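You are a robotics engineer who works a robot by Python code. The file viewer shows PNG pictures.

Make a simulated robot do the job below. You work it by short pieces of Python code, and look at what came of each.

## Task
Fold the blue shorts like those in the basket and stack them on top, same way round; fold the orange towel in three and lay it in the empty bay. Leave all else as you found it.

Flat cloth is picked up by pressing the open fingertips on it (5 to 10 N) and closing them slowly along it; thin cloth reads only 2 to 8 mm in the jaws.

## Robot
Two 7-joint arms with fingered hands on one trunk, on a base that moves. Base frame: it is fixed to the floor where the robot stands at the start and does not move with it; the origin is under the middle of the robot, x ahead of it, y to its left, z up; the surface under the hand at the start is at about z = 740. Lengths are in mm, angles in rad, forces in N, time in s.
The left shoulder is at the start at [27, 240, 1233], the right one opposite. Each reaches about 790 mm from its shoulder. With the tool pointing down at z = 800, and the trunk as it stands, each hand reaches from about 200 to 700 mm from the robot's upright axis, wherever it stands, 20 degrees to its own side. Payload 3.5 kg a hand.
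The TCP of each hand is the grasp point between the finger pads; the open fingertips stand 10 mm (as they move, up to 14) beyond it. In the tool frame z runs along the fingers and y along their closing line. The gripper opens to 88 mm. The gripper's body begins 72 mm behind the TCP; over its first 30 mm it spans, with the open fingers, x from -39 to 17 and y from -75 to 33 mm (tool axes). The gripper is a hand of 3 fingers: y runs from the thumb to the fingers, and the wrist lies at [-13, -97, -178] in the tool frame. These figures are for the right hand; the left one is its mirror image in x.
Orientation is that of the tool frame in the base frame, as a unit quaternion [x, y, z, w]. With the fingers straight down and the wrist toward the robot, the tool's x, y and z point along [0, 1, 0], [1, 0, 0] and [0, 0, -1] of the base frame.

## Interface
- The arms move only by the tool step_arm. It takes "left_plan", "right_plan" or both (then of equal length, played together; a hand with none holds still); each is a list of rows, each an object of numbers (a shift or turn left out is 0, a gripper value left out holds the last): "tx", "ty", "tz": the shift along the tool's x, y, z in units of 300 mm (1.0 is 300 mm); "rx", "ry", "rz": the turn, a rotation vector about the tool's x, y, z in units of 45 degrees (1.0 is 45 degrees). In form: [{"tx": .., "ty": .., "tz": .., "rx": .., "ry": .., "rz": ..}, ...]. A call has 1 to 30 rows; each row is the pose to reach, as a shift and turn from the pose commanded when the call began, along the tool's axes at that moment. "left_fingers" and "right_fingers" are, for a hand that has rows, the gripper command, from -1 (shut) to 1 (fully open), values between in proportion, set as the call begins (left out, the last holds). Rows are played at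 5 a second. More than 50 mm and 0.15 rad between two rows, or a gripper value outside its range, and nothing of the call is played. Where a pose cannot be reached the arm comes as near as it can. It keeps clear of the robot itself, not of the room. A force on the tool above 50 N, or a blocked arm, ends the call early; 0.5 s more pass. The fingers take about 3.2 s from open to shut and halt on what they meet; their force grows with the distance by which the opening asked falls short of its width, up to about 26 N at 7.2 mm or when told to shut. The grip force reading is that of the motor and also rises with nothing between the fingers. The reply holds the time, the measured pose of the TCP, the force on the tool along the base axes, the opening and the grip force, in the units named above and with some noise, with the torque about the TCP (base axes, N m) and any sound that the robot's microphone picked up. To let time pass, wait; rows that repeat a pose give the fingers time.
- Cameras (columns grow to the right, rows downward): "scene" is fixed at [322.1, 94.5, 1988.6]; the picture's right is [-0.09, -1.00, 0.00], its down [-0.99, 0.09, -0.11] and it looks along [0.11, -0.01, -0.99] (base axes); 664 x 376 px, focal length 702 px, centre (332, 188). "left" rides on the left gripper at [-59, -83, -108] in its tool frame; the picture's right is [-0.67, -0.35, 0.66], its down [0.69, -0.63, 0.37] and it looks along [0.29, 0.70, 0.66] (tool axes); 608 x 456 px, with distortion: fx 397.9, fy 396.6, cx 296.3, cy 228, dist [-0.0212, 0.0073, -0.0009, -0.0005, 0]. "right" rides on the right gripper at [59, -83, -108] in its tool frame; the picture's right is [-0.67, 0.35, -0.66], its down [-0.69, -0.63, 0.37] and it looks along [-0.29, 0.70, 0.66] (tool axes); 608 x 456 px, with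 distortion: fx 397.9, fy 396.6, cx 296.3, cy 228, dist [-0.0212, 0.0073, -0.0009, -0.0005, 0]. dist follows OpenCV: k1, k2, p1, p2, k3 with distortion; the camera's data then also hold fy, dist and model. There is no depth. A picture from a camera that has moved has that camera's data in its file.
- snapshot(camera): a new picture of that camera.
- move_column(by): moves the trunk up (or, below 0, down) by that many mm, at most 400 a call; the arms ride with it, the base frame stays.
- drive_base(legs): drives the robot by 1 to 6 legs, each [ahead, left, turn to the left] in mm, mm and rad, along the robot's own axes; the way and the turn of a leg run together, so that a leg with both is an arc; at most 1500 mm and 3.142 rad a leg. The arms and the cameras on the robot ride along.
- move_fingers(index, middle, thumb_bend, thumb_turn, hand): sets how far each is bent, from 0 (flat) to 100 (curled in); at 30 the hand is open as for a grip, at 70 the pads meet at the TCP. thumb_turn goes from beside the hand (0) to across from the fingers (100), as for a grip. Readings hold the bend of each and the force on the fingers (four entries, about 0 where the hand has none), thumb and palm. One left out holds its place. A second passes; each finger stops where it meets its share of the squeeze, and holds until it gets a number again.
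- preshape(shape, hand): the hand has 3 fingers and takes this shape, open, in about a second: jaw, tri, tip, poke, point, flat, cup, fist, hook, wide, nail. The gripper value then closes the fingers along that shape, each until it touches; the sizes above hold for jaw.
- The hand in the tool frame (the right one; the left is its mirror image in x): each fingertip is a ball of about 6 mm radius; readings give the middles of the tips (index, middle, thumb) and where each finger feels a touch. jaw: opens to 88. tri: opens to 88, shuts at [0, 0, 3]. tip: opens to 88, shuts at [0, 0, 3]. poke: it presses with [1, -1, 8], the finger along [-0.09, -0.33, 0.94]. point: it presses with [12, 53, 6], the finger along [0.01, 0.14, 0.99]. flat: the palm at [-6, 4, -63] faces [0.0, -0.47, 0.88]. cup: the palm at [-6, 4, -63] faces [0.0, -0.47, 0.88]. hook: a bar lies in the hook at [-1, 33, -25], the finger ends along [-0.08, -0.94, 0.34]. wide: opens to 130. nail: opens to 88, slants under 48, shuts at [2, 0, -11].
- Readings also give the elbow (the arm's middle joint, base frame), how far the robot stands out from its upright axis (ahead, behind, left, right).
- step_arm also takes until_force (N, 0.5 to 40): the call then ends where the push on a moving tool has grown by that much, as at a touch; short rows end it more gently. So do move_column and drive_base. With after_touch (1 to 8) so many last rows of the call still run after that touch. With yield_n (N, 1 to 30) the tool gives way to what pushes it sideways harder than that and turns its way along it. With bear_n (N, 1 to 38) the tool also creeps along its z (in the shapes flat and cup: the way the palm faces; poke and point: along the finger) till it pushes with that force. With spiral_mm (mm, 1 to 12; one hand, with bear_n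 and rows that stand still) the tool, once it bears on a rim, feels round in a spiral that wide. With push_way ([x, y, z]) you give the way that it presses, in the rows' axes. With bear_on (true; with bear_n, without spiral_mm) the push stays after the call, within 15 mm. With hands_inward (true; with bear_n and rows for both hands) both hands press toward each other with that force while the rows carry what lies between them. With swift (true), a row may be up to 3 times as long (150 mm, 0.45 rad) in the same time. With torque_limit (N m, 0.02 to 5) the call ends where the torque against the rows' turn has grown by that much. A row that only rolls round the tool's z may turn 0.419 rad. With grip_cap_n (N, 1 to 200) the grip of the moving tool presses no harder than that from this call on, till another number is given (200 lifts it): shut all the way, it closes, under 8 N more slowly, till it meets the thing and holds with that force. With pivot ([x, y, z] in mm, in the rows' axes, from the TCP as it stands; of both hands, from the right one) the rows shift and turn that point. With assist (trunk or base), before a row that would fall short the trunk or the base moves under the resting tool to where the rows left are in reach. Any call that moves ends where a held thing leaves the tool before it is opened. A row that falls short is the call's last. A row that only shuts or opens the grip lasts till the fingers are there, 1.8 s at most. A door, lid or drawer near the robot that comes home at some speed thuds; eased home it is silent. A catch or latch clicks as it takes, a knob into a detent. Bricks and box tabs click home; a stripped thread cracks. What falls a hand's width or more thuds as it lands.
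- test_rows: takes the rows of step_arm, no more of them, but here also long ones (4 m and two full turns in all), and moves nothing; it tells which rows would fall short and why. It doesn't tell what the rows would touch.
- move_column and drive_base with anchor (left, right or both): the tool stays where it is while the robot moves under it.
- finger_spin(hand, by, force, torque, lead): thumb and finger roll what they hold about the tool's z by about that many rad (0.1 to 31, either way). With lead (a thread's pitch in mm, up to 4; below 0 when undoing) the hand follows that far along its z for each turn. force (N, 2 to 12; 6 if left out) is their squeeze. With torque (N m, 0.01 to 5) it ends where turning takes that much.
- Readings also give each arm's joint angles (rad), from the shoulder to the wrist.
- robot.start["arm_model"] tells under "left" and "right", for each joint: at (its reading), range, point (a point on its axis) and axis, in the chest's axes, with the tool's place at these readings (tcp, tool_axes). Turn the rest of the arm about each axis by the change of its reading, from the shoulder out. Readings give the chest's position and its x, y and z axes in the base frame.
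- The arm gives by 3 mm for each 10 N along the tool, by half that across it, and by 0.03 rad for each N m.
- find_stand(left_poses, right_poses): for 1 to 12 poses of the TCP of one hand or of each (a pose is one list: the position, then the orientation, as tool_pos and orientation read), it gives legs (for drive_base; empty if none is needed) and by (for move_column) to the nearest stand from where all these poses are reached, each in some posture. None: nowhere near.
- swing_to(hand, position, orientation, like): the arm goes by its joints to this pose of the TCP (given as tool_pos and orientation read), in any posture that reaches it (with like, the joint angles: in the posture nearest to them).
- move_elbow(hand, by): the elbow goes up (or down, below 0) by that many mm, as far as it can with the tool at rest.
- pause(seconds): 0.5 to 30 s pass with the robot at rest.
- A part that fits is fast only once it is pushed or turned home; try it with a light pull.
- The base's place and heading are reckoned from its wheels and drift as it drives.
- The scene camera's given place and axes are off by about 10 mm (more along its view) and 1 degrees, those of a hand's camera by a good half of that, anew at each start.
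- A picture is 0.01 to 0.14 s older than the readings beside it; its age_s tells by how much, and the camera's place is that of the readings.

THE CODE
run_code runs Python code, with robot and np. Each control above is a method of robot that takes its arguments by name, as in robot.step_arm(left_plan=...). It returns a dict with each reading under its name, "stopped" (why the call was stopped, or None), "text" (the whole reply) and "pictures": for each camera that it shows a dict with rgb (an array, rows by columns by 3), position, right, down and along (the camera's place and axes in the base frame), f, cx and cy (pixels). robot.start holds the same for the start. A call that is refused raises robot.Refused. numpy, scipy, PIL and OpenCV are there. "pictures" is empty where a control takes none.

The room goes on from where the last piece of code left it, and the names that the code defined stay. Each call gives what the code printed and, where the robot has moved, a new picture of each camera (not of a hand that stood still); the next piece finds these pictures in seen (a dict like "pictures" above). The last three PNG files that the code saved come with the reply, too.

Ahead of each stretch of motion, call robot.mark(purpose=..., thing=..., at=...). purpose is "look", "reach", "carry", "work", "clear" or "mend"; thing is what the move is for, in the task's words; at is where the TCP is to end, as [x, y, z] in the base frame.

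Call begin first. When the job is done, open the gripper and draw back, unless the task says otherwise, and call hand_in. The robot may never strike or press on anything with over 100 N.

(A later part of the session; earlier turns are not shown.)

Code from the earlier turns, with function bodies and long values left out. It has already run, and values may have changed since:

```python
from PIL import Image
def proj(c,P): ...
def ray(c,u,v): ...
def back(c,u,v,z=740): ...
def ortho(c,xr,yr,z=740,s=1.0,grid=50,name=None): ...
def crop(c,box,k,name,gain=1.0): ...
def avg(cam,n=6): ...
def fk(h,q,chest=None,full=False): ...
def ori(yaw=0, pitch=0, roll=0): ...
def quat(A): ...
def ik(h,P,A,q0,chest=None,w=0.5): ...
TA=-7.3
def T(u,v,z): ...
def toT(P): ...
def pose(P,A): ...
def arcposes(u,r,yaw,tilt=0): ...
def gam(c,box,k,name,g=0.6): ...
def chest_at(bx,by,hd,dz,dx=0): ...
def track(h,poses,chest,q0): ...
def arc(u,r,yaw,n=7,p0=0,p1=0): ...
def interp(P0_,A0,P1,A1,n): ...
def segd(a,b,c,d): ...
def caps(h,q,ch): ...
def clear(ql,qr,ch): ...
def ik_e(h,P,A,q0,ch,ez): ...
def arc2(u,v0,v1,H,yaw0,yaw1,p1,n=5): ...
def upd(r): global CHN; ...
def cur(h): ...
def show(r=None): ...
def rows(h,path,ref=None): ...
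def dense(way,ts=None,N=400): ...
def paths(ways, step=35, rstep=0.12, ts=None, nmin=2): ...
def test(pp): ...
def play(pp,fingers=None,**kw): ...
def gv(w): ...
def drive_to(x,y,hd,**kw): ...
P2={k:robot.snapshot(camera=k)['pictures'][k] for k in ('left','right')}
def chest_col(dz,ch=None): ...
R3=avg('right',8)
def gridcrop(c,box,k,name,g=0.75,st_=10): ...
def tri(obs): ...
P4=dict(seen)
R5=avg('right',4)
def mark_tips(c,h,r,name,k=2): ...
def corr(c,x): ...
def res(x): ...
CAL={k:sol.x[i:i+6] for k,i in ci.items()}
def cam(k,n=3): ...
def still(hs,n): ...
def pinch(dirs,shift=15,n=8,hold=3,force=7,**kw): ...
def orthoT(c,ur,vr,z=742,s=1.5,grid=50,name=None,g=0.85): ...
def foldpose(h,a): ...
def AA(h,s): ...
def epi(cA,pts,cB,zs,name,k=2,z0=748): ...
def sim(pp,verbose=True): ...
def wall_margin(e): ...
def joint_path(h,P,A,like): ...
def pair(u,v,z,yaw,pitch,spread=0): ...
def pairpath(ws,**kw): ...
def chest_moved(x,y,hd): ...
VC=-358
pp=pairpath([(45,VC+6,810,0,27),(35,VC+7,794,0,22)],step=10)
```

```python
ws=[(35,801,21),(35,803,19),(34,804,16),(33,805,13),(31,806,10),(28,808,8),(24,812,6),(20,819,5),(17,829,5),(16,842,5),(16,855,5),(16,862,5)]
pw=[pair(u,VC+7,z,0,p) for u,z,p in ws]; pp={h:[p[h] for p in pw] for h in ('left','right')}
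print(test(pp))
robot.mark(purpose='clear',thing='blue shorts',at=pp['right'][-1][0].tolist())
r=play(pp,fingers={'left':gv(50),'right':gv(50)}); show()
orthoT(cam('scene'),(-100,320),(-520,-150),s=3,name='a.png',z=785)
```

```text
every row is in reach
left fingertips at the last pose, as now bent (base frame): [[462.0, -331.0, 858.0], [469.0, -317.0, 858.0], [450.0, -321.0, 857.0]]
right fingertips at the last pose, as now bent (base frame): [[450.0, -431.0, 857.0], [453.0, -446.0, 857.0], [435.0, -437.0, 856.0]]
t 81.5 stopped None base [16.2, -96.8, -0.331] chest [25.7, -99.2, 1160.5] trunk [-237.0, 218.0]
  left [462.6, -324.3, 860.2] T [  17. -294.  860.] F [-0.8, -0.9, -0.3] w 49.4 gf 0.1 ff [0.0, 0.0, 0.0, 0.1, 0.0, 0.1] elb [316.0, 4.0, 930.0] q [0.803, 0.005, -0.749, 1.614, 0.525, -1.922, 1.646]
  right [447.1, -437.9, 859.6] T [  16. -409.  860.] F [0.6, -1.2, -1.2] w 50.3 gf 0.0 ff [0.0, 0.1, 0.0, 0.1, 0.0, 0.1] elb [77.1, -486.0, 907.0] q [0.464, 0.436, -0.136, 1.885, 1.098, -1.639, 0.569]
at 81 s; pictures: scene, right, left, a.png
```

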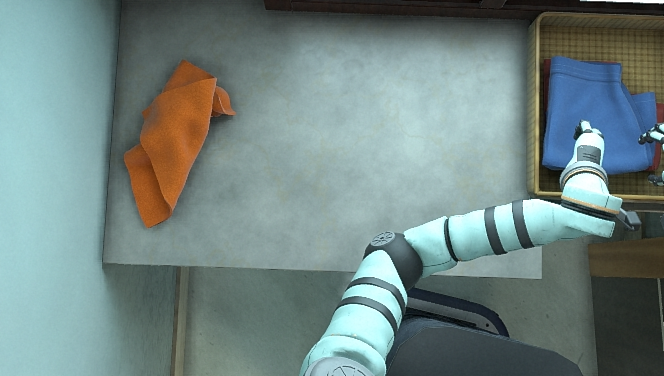

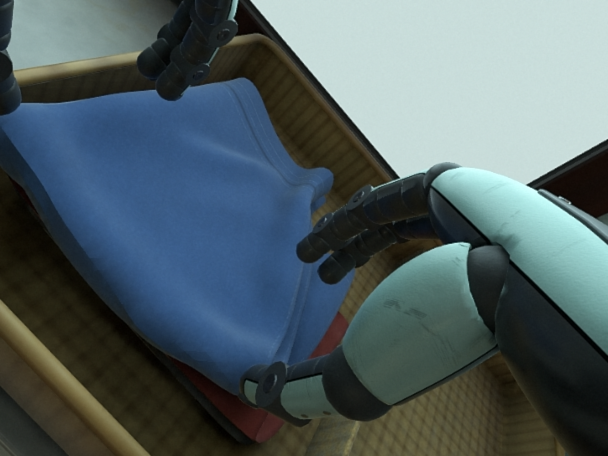

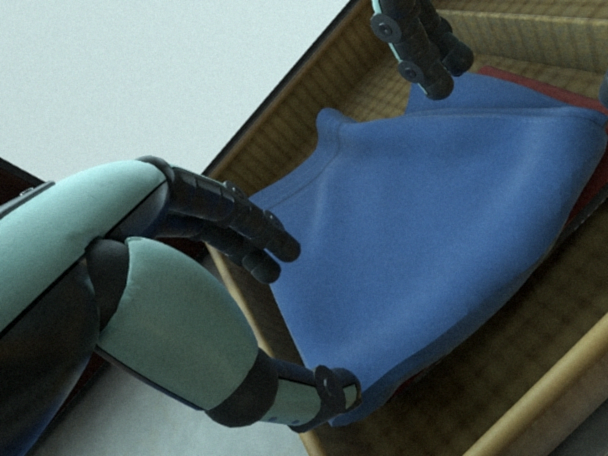

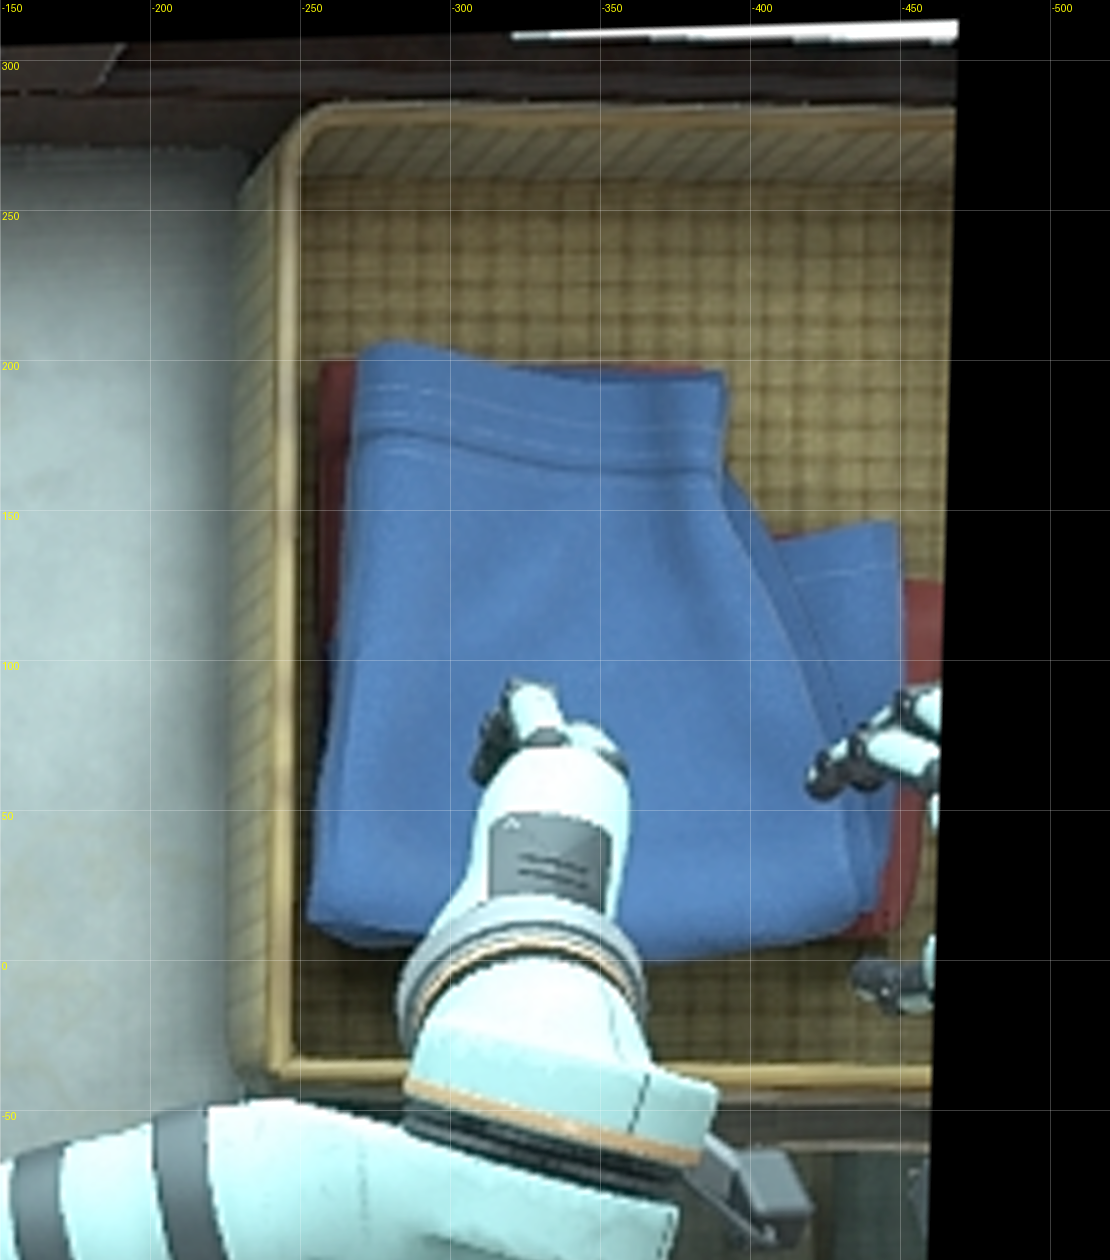

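```python
Sb=cam('scene');Rb=cam('right',5);Lb=cam('left',5)
for n,o in dict(lip=[(Sb,621.5,66),(Rb,331,174),(Lb,324,110)],lip2=[(Rb,331,174),(Lb,324,110)],wl=[(Sb,553,57),(Rb,243,79)],foldR=[(Sb,648,166),(Lb,603,117)],hem=[(Sb,655,94),(Lb,412,86)]).items():
    P,e=tri(o); print(n,toT(P).round(),e)
epi(Sb,[(30,-270),(30,-310),(30,-350),(30,-400),(100,-350)],Rb,[770,780,790,800,810,820],'a.png',z0=785)
gam(Lb,(200,0,608,456),3,'b.png',0.7)
orthoT(Rb,(-100,320),(-750,-250),s=2,name='c.png',z=748,g=0.55)
```

```text
lip [ 182. -382.  811.] [0.2, 0.7, 0.7]
lip2 [ 175. -381.  815.] [0.3, 0.3]
wl [ 203. -273.  793.] [2.5, 2.5]
foldR [   9. -425.  816.] [3.2, 3.2]
hem [ 138. -435.  800.] [7.0, 7.0]
at 81 s; pictures: a.png, b.png, c.png
```

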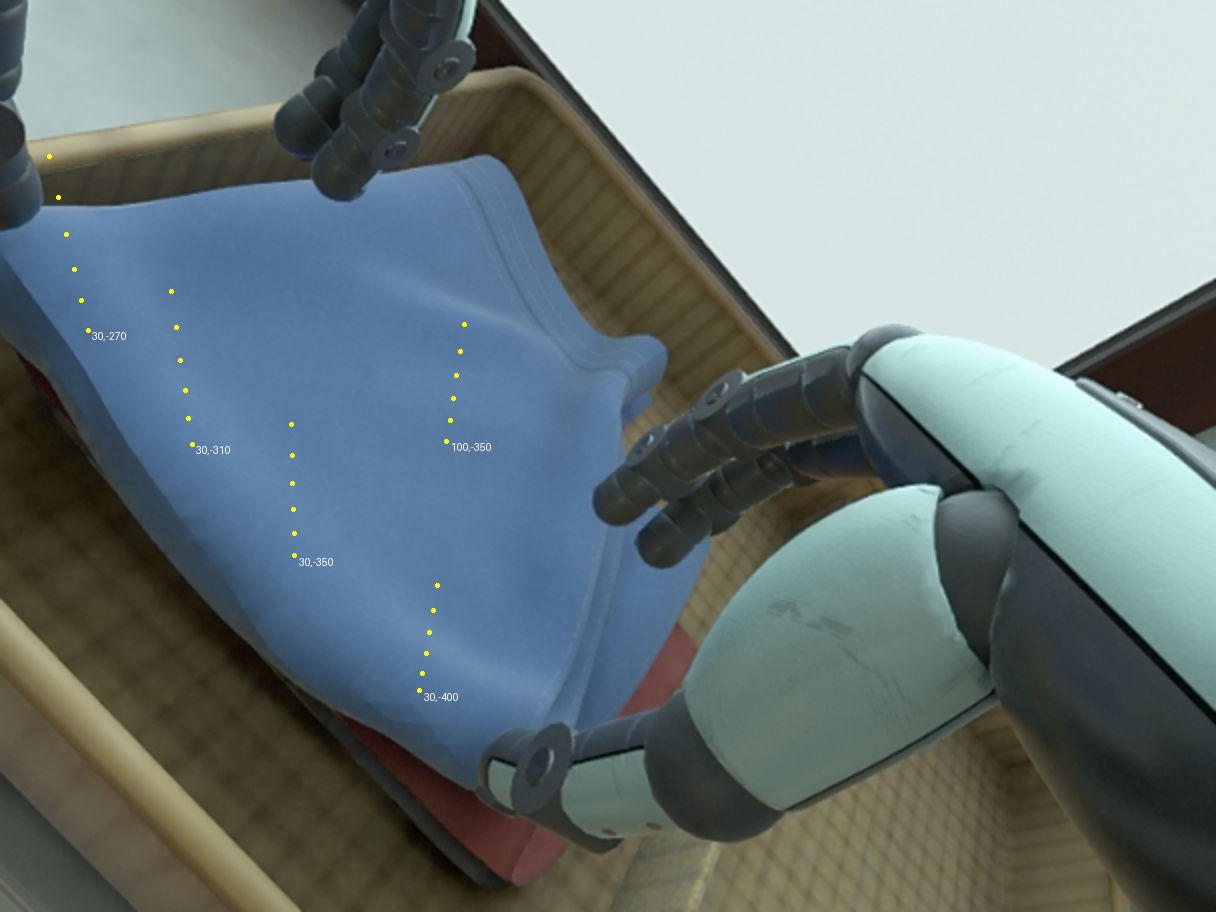

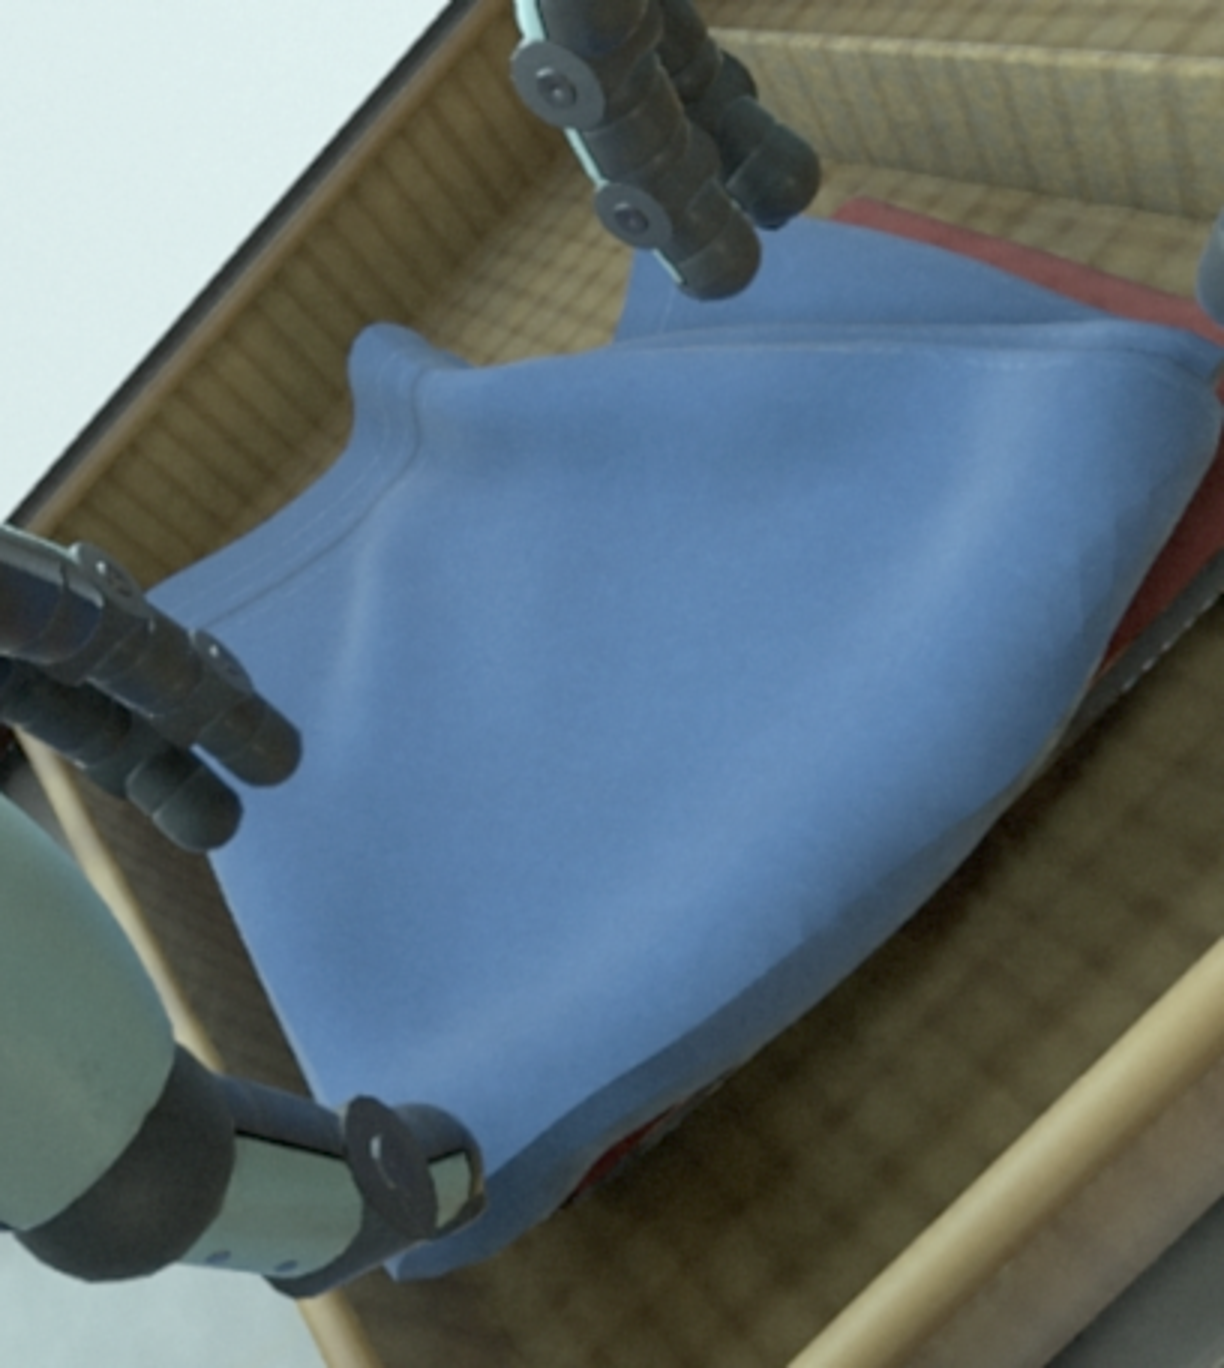

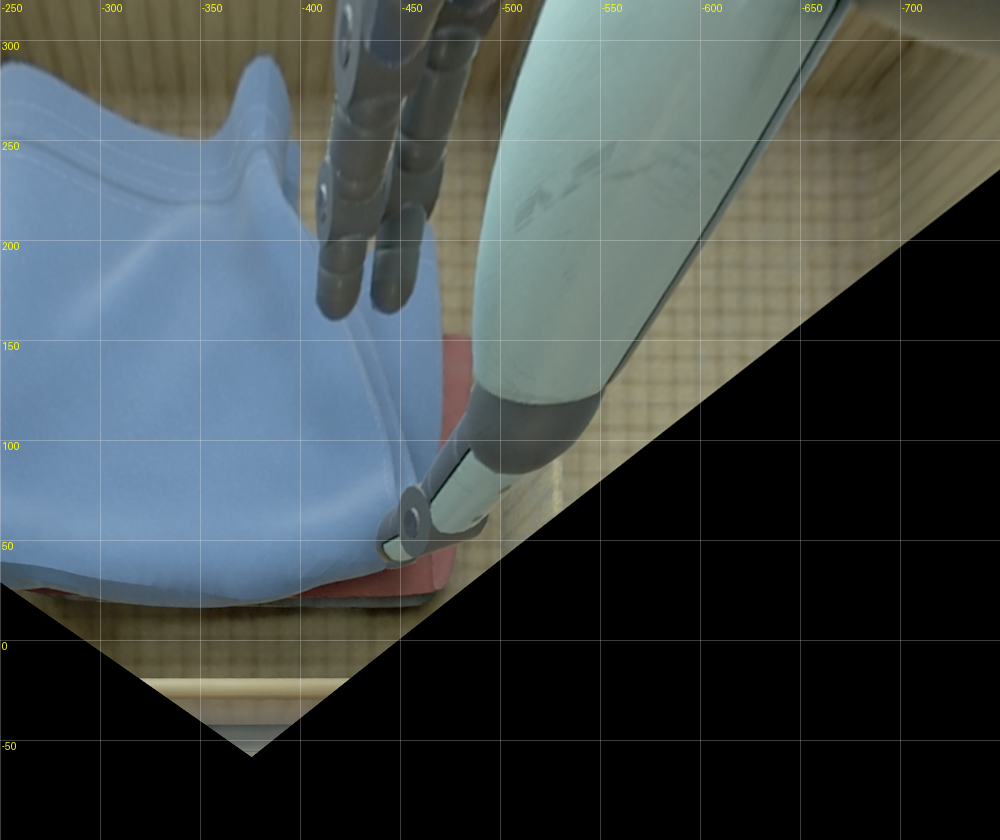

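```python
St=cam('scene',10)
orthoT(St,(-130,230),(250,500),s=4,name='a.png',z=750,grid=25,g=0.7)
gam(R3,(0,0,300,170),4,'b.png',0.6)
gam(P2['right'],(0,0,300,220),4,'c.png',0.6)
```

```text
at 81 s; pictures: a.png, b.png, c.png
```

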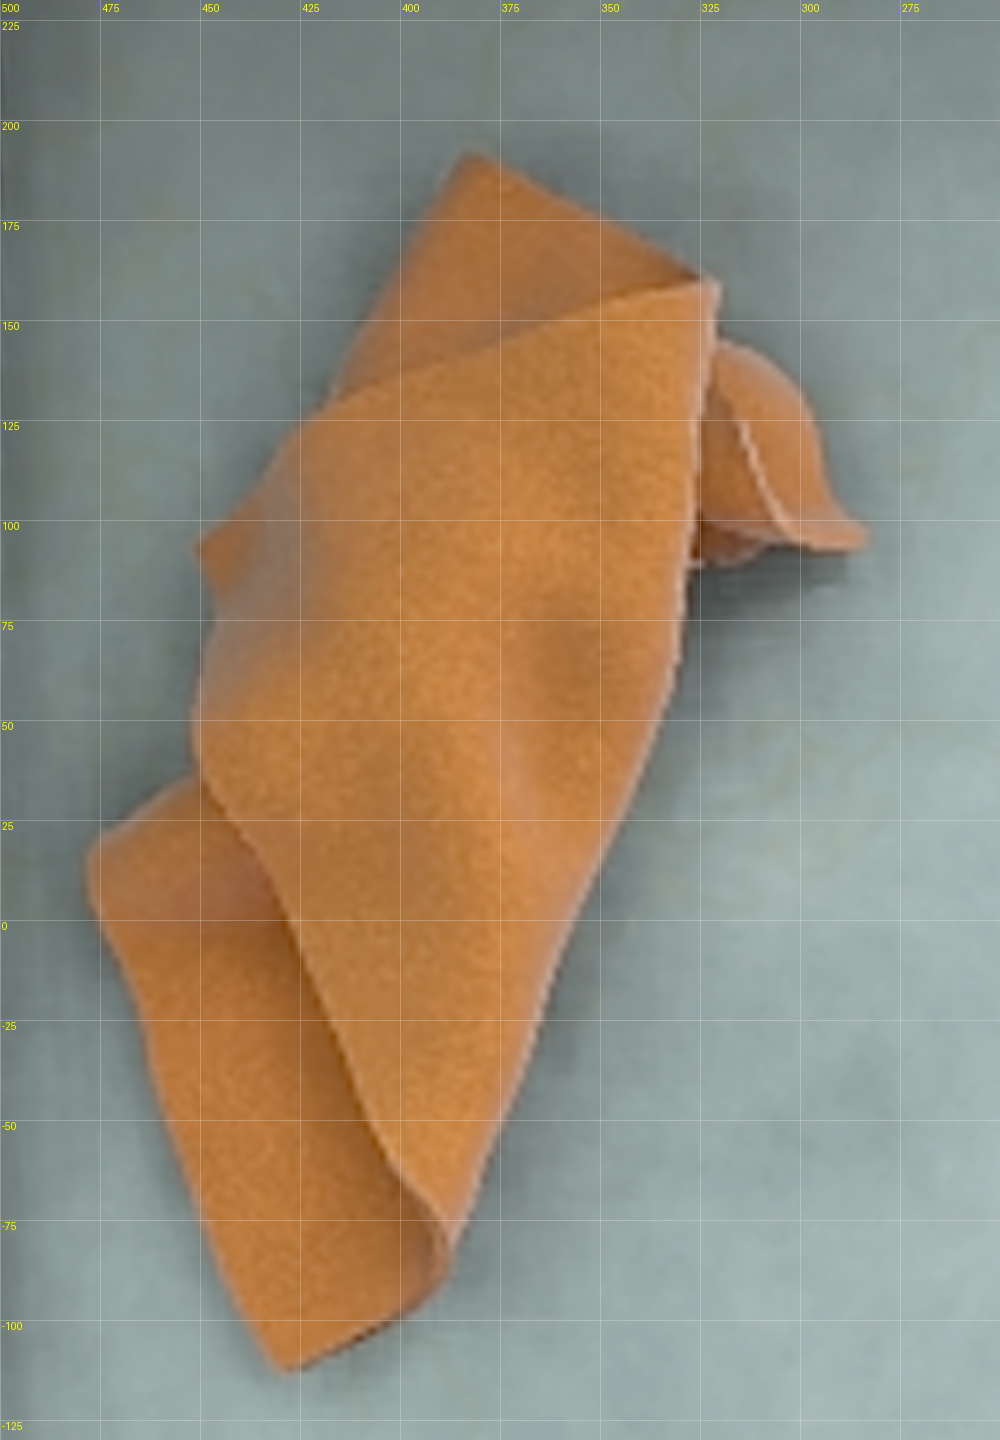

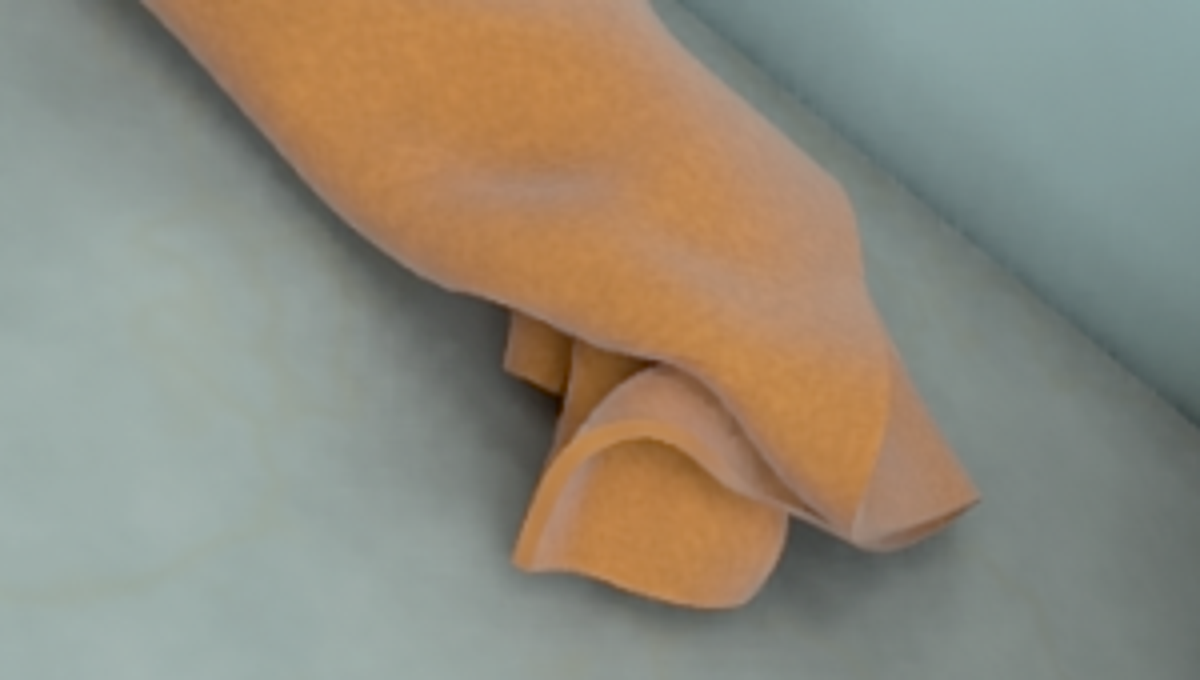

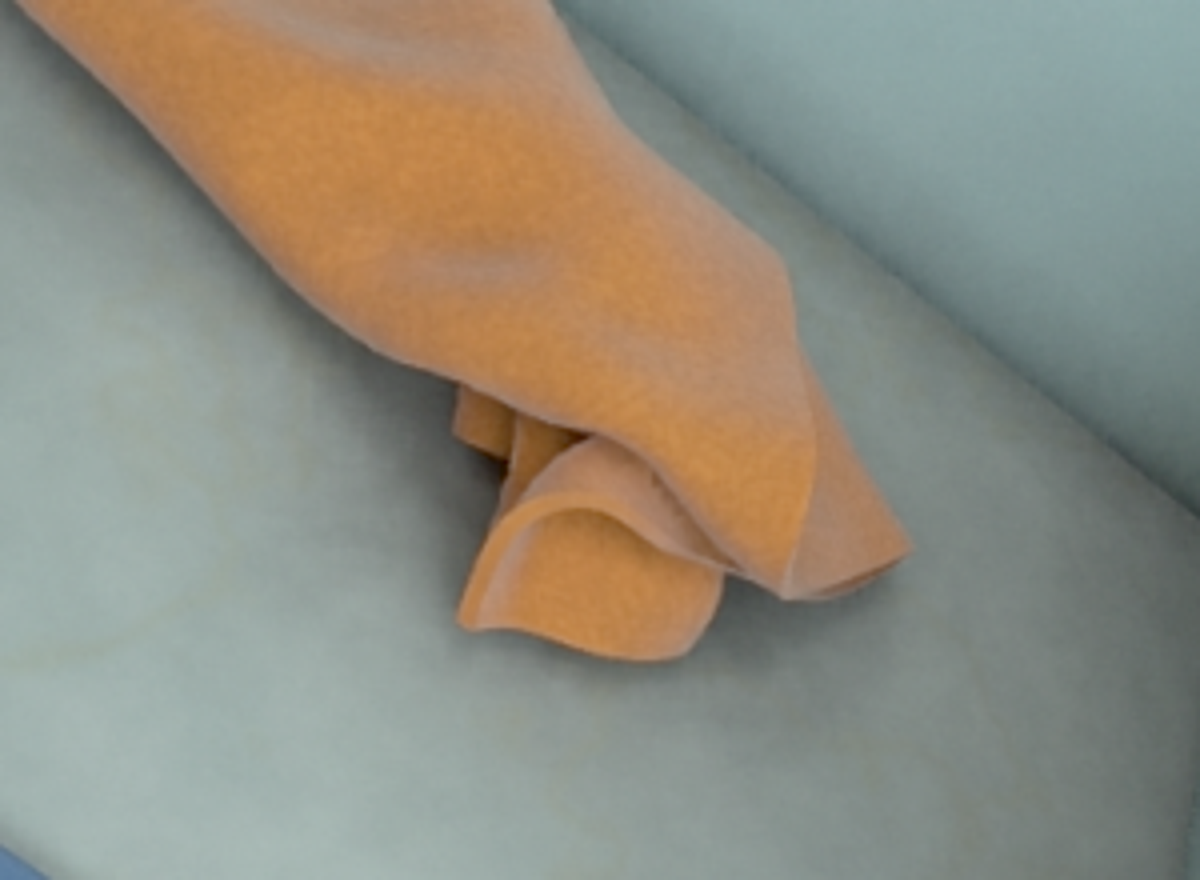

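```python
robot.mark(purpose='reach',thing='orange towel',at=T(-95,420,750).tolist())
r=drive_to(42,65,1); show(); print(r['stands out'])
```

```text
t 83.4 stopped None base [37.7, 67.8, 0.011] chest [52.1, 68.3, 1160.4] trunk [-237.0, 218.0]
  left [539.2, 2.3, 860.1] T [ 52.  40. 860.] F [0.6, -0.9, 1.1] w 49.4 gf 0.1 ff [0.0, 0.0, 0.0, 0.0, 0.0, 0.1] elb [291.0, 261.0, 930.0] q [0.801, 0.005, -0.749, 1.616, 0.525, -1.92, 1.644]
  right [563.3, -109.5, 860.2] T [ 90. -68. 860.] F [1.9, -1.3, 0.0] w 50.3 gf 0.1 ff [0.0, 0.0, 0.0, 0.1, 0.0, 0.0] elb [231.0, -280.0, 907.0] q [0.466, 0.435, -0.136, 1.883, 1.098, -1.639, 0.569]
[580.0, 260.0, 310.0, 420.0]
at 83 s; pictures: scene, right, left
```

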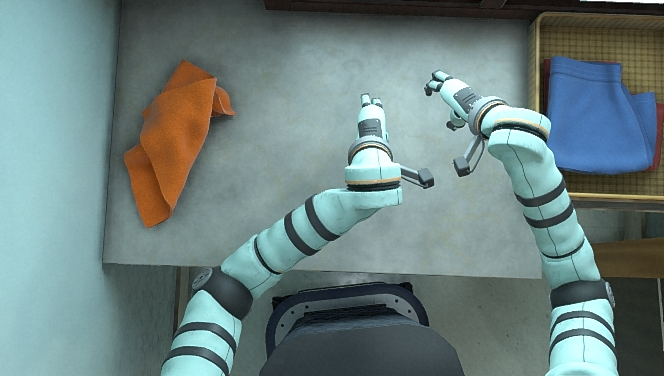

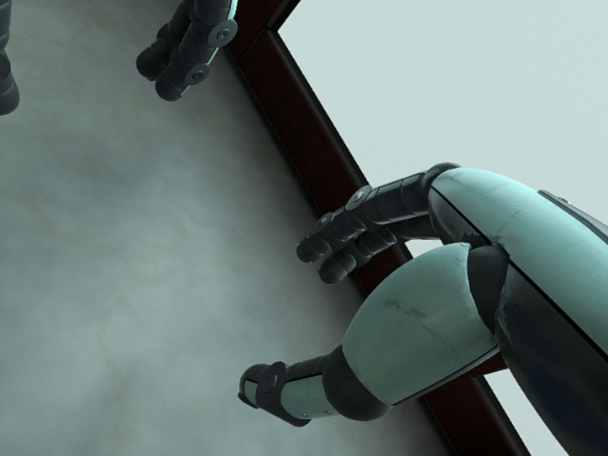

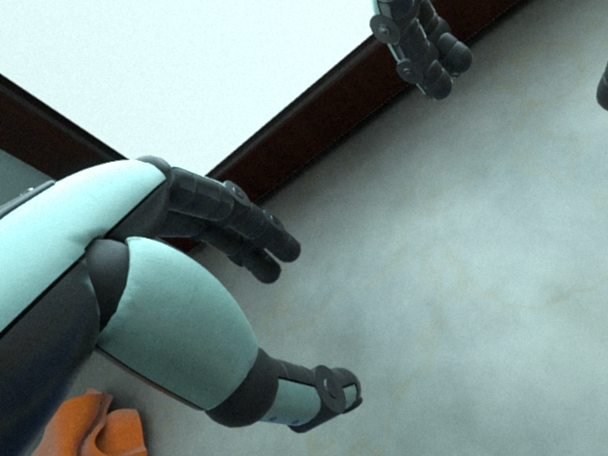

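```python
def camrel(h,c):
    P,A=cur(h); return dict(c,position=A.T@(c['position']-P),right=A.T@c['right'],down=A.T@c['down'],along=A.T@c['along'])
CR={h:camrel(h,cam(h,1)) for h in ('left','right')}
def camat(h,P,A):
    c=CR[h]; return dict(c,position=P+A@c['position'],right=A@c['right'],down=A@c['down'],along=A@c['along'])
kp=dict(A=T(-113,428,745),B=T(155,320,765),C=T(190,382,750),E=T(93,283,748),F=T(88,327,743),G=T(20,478,750),H=T(92,450,745),M=T(0,357,750))
for h,P,A in [('right',T(70,200,850),ori(TA+60)),('right',T(90,215,830),ori(TA+65)),('left',T(-80,405,850),ori(TA+10)),('left',T(-70,405,880),ori(TA+0))]:
    c=camat(h,P,A); print(h,toT(P),{k:proj(c,p).round().astype(int).tolist() for k,p in kp.items()})
pp=paths({'left':[(T(-75,405,860),ori(TA+10))],'right':[(T(85,205,840),ori(TA+62))]},step=40)
sim(pp); print(test(pp))
```

```text
right [ 70. 200. 850.] {'A': [-89, -108], 'B': [304, 202], 'C': [319, 163], 'E': [221, 229], 'F': [215, 176], 'G': [158, -15], 'H': [230, 61], 'M': [101, 81]}
right [ 90. 215. 830.] {'A': [-90, -147], 'B': [312, 211], 'C': [332, 173], 'E': [217, 233], 'F': [216, 176], 'G': [172, -24], 'H': [243, 59], 'M': [97, 63]}
left [-80. 405. 850.] {'A': [415, 434], 'B': [378, 30], 'C': [320, 75], 'E': [465, 44], 'F': [418, 96], 'G': [286, 273], 'H': [295, 191], 'M': [432, 198]}
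left [-70. 405. 880.] {'A': [462, 456], 'B': [359, 87], 'C': [308, 130], 'E': [440, 93], 'F': [405, 141], 'G': [305, 318], 'H': [300, 238], 'M': [437, 230]}
0 [ 0.8  0.  -0.7  1.7  0.5 -1.9  1.6] 0.0 [288. 276. 923.] [ 0.5  0.4 -0.2  1.9  1.1 -1.6  0.6] 0.0 [ 238. -273.  907.] [17.  5.  5.]
3 [ 0.6  0.3 -0.6  2.   0.7 -2.   1.5] 0.0 [249. 357. 900.] [ 0.6  0.3 -0.3  1.7  1.  -1.6  0.5] 0.0 [ 271. -230.  913.] [67.  5.  5.]
6 [ 0.4  0.5 -0.4  2.2  0.9 -2.   1.4] 0.0 [201. 442. 907.] [ 0.8  0.2 -0.4  1.5  1.  -1.6  0.4] 0.0 [ 303. -181.  930.] [118.   5.   5.]
9 [ 0.2  0.8 -0.1  2.2  1.  -1.8  1.2] 0.0 [137. 514. 939.] [ 0.9  0.  -0.5  1.2  1.  -1.4  0.2] 0.0 [ 332. -123.  962.] [171.   5.   5.]
10 [ 0.1  0.8 -0.1  2.2  1.  -1.7  1.1] 0.0 [126. 523. 946.] [ 1.   0.  -0.5  1.2  1.  -1.4  0.2] 0.0 [ 336. -113.  970.] [180.   5.   5.]
min clearance [17.  0.  5.  5.]
every row is in reach
left fingertips at the last pose, as now bent (base frame): [[491.0, 376.0, 858.0], [491.0, 390.0, 857.0], [428.0, 378.0, 859.0]]
right fingertips at the last pose, as now bent (base frame): [[607.0, 189.0, 836.0], [619.0, 180.0, 837.0], [575.0, 134.0, 838.0]]
at 83 s; pictures: scene
```

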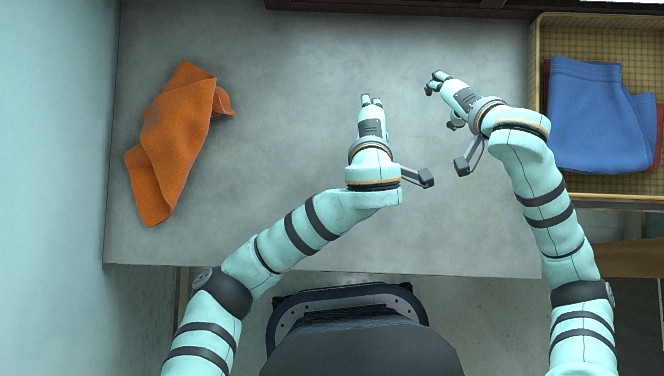

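```python
for h,P,A in [('left',T(95,335,860),ori(TA+5)),('left',T(110,345,860),ori(TA-10)),('right',T(70,150,840),ori(TA+62))]:
    c=camat(h,P,A); print(h,toT(P),{k:proj(c,p).round().astype(int).tolist() for k,p in kp.items()})
pp=paths({'left':[(T(105,345,860),ori(TA+5))],'right':[(T(65,140,835),ori(TA+62))]},step=40)
sim(pp); print(test(pp))
```

```text
left [ 95. 335. 860.] {'A': [576, 1291], 'B': [389, 253], 'C': [314, 275], 'E': [516, 307], 'F': [453, 362], 'G': [288, 608], 'H': [293, 451], 'M': [501, 586]}
left [110. 345. 860.] {'A': [1990, 3483], 'B': [393, 267], 'C': [317, 312], 'E': [535, 291], 'F': [488, 364], 'G': [375, 720], 'H': [335, 513], 'M': [622, 604]}
right [ 70. 150. 840.] {'A': [-29, -155], 'B': [315, 151], 'C': [329, 124], 'E': [238, 166], 'F': [233, 121], 'G': [184, -51], 'H': [248, 24], 'M': [133, 23]}
0 [ 0.8  0.1 -0.7  1.6  0.6 -1.9  1.6] 0.0 [294. 276. 928.] [ 0.5  0.4 -0.2  1.9  1.1 -1.6  0.5] 0.0 [ 237. -273.  907.] [16.  5.  5.]
3 [ 0.7  0.3 -0.6  1.7  0.7 -1.8  1.4] 0.0 [296. 356. 933.] [ 0.6  0.3 -0.3  1.8  1.1 -1.6  0.5] 0.0 [ 266. -236.  911.] [68.  5.  5.]
6 [ 0.7  0.5 -0.5  1.7  0.9 -1.7  1.1] 0.0 [292. 424. 955.] [ 0.7  0.2 -0.4  1.6  1.1 -1.6  0.3] 0.0 [ 295. -191.  924.] [95.  5.  3.]
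8 [ 0.7  0.6 -0.4  1.6  1.  -1.6  1. ] 0.0 [290. 449. 969.] [ 0.8  0.1 -0.5  1.5  1.1 -1.6  0.3] 0.0 [ 309. -165.  934.] [107.   5.   3.]
min clearance [16.  0.  5.  5.]
every row is in reach
left fingertips at the last pose, as now bent (base frame): [[662.0, 291.0, 857.0], [662.0, 305.0, 856.0], [599.0, 298.0, 858.0]]
right fingertips at the last pose, as now bent (base frame): [[579.0, 127.0, 831.0], [591.0, 118.0, 832.0], [547.0, 72.0, 833.0]]
at 83 s; pictures: scene
```

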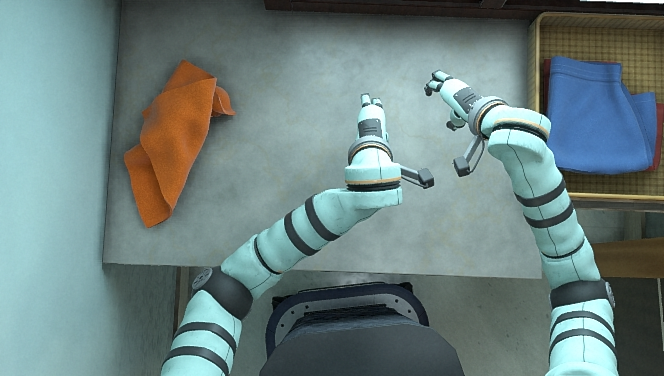

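```python
PL=T(100,335,860); ALt=ori(TA+5)
q1=joint_path('left',PL,ALt,[0.55,0.05,0.1,1.65,0.7,-1.9,0.4])
```

```text
q1 [ 0.66  0.06  0.16  1.63  0.59 -1.8   0.54] err 0.00026587667912093246
0.0 [ 50.  39. 862.] [ 0.09 -0.09 -0.99] elbow [293. 261. 930.] wall 182 [10.  5.  5.]
0.12 [ 66.  68. 868.] [ 0.06 -0.08 -0.99] elbow [291. 267. 927.] wall 176 [36.  5.  5.]
0.25 [ 80. 101. 871.] [ 0.05 -0.07 -1.  ] elbow [289. 272. 925.] wall 171 [69.  5.  5.]
0.38 [ 91. 135. 874.] [ 0.03 -0.06 -1.  ] elbow [287. 278. 923.] wall 166 [106.   5.   5.]
0.5 [100. 172. 874.] [ 0.02 -0.05 -1.  ] elbow [285. 284. 920.] wall 160 [144.   5.   5.]
0.62 [105. 211. 873.] [ 0.01 -0.04 -1.  ] elbow [282. 291. 918.] wall 154 [182.   5.   5.]
0.75 [107. 251. 870.] [ 0.   -0.03 -1.  ] elbow [279. 297. 915.] wall 148 [222.   5.   5.]
0.88 [106. 293. 866.] [ 0.   -0.02 -1.  ] elbow [275. 303. 912.] wall 142 [261.   5.   5.]
1.0 [100. 335. 860.] [-0.  0. -1.] elbow [271. 310. 909.] wall 136 [301.   5.   5.]
at 83 s; pictures: none, as the robot has not moved
```

```python
robot.mark(purpose='reach',thing='orange towel',at=T(150,330,770).tolist())
r=upd(robot.swing_to(hand='left',position=PL.tolist(),orientation=quat(ALt),like=q1.tolist())); show()
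Lt=cam('left',8)
gam(Lt,(230,150,608,456),3,'a.png',0.7)
```

```text
t 85.0 stopped None base [37.7, 67.6, 0.011] chest [52.4, 66.8, 1160.4] trunk [-237.0, 218.0]
  left [624.4, 289.9, 859.5] T [100. 336. 860.] F [-0.5, -1.5, 0.1] w 49.4 gf 0.0 ff [0.1, 0.0, 0.0, 0.1, 0.1, 0.1] elb [270.0, 317.0, 910.0] q [0.649, 0.089, 0.136, 1.637, 0.625, -1.806, 0.571]
  right [563.5, -110.7, 859.8] T [ 90. -69. 860.] F [0.1, -1.1, -0.3] w 50.3 gf 0.0 ff [0.0, 0.1, 0.1, 0.0, 0.0, 0.1] elb [231.0, -281.0, 907.0] q [0.466, 0.435, -0.138, 1.881, 1.098, -1.639, 0.571]
at 85 s; pictures: scene, left, a.png
```

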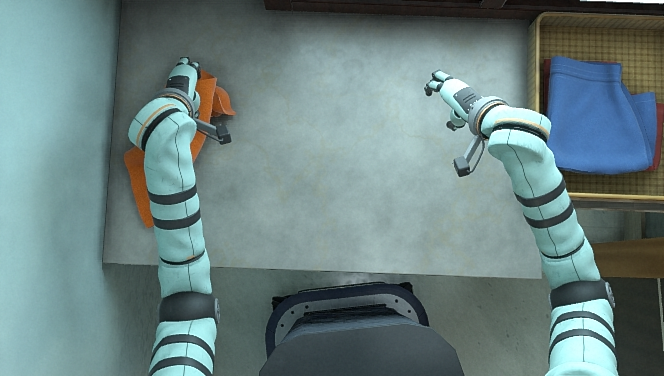

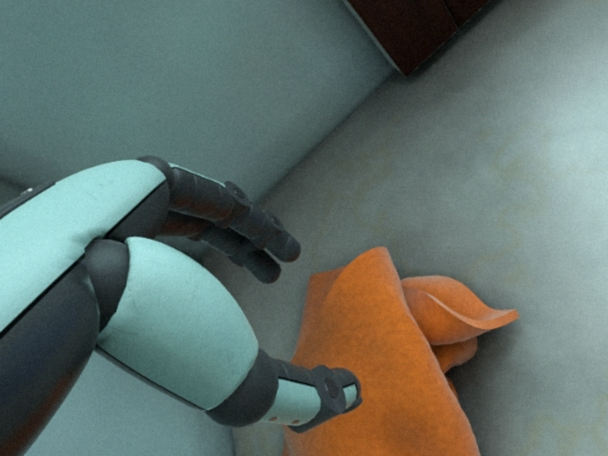

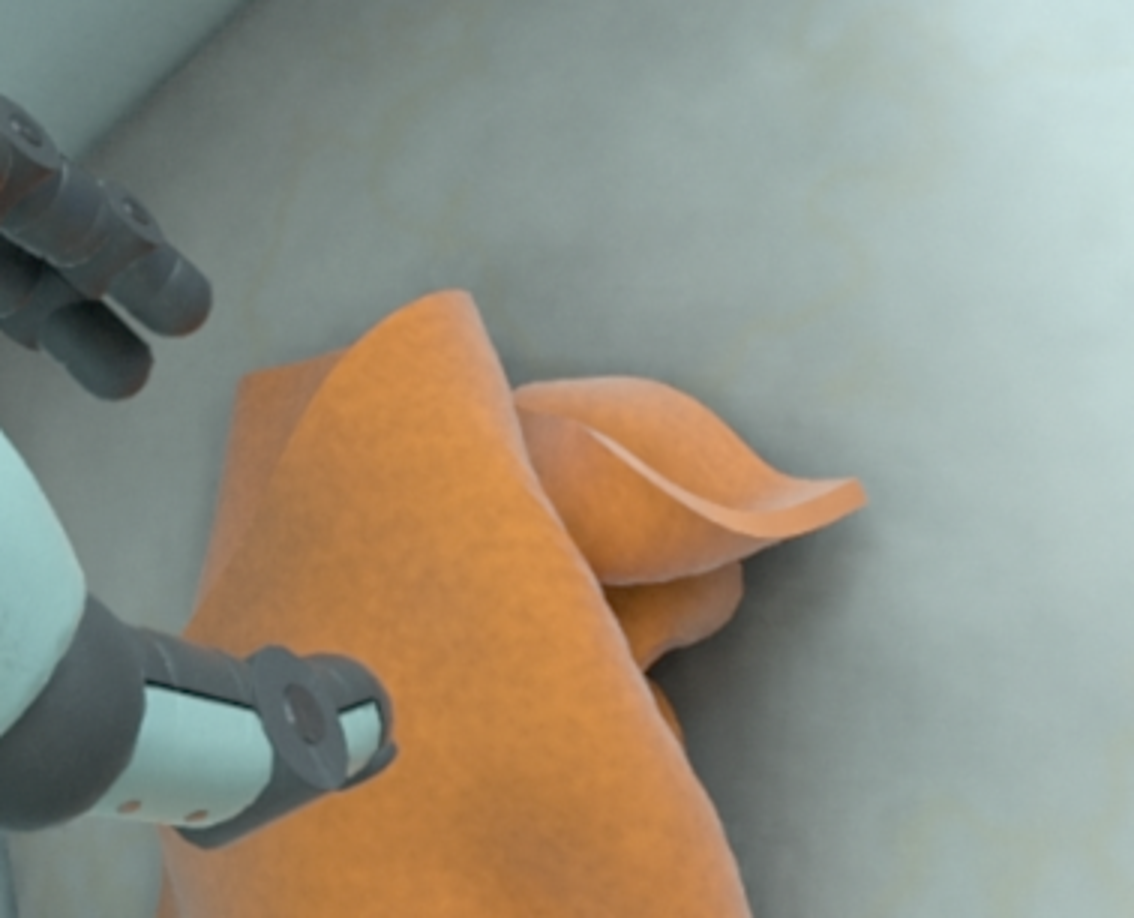

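```python
R3c=corr(R3,CAL['right']); R5c=corr(R5,CAL['right']); R4c=corr(P4['right'],CAL['right'])
for n,p in dict(E=T(93.5,283,747.9)).items(): print(n,proj(Lt,p))
for n,o in dict(E=[(Lt,517,314),(St,235.5,114.5)],B=[(Lt,383,247),(St,216.5,78)],C=[(Lt,310,276),(St,184,60)],Bold=[(R3c,214,135),(St,216.5,78)],Cold=[(R3c,245,125),(St,184,60)],arch=[(R3c,160,106),(St,219.5,101)],Fold=[(R3c,126,92),(St,211,117.5)]).items():
    P,e=tri(o); print(n,toT(P).round(),e)
epi(St,[(97,304),(105,308),(115,312),(125,316),(95,292),(120,297),(138,305)],R3c,[740,750,760,770,780,790],'a.png',k=4,z0=750)
Image.open('a.png').crop((300,200,1100,700)).resize((1600,1000)).save('a.png')
epi(St,[(97,304),(105,308),(115,312),(125,316),(95,292),(120,297),(138,305)],Lt,[740,750,760,770,780,790],'b.png',k=4,z0=750)
Image.open('b.png').crop((1400,900,2200,1600)).resize((1200,1050)).save('b.png')
```

```text
E [521.48 313.5 ]
E [ 94. 284. 747.] [0.9, 0.9]
B [148. 314. 790.] [1.1, 1.1]
C [186. 378. 763.] [0.8, 0.8]
Bold [151. 315. 781.] [0.5, 0.5]
Cold [187. 378. 759.] [0.5, 0.5]
arch [104. 306. 784.] [5.1, 5.1]
Fold [ 78. 323. 760.] [6.7, 6.7]
at 85 s; pictures: a.png, b.png
```

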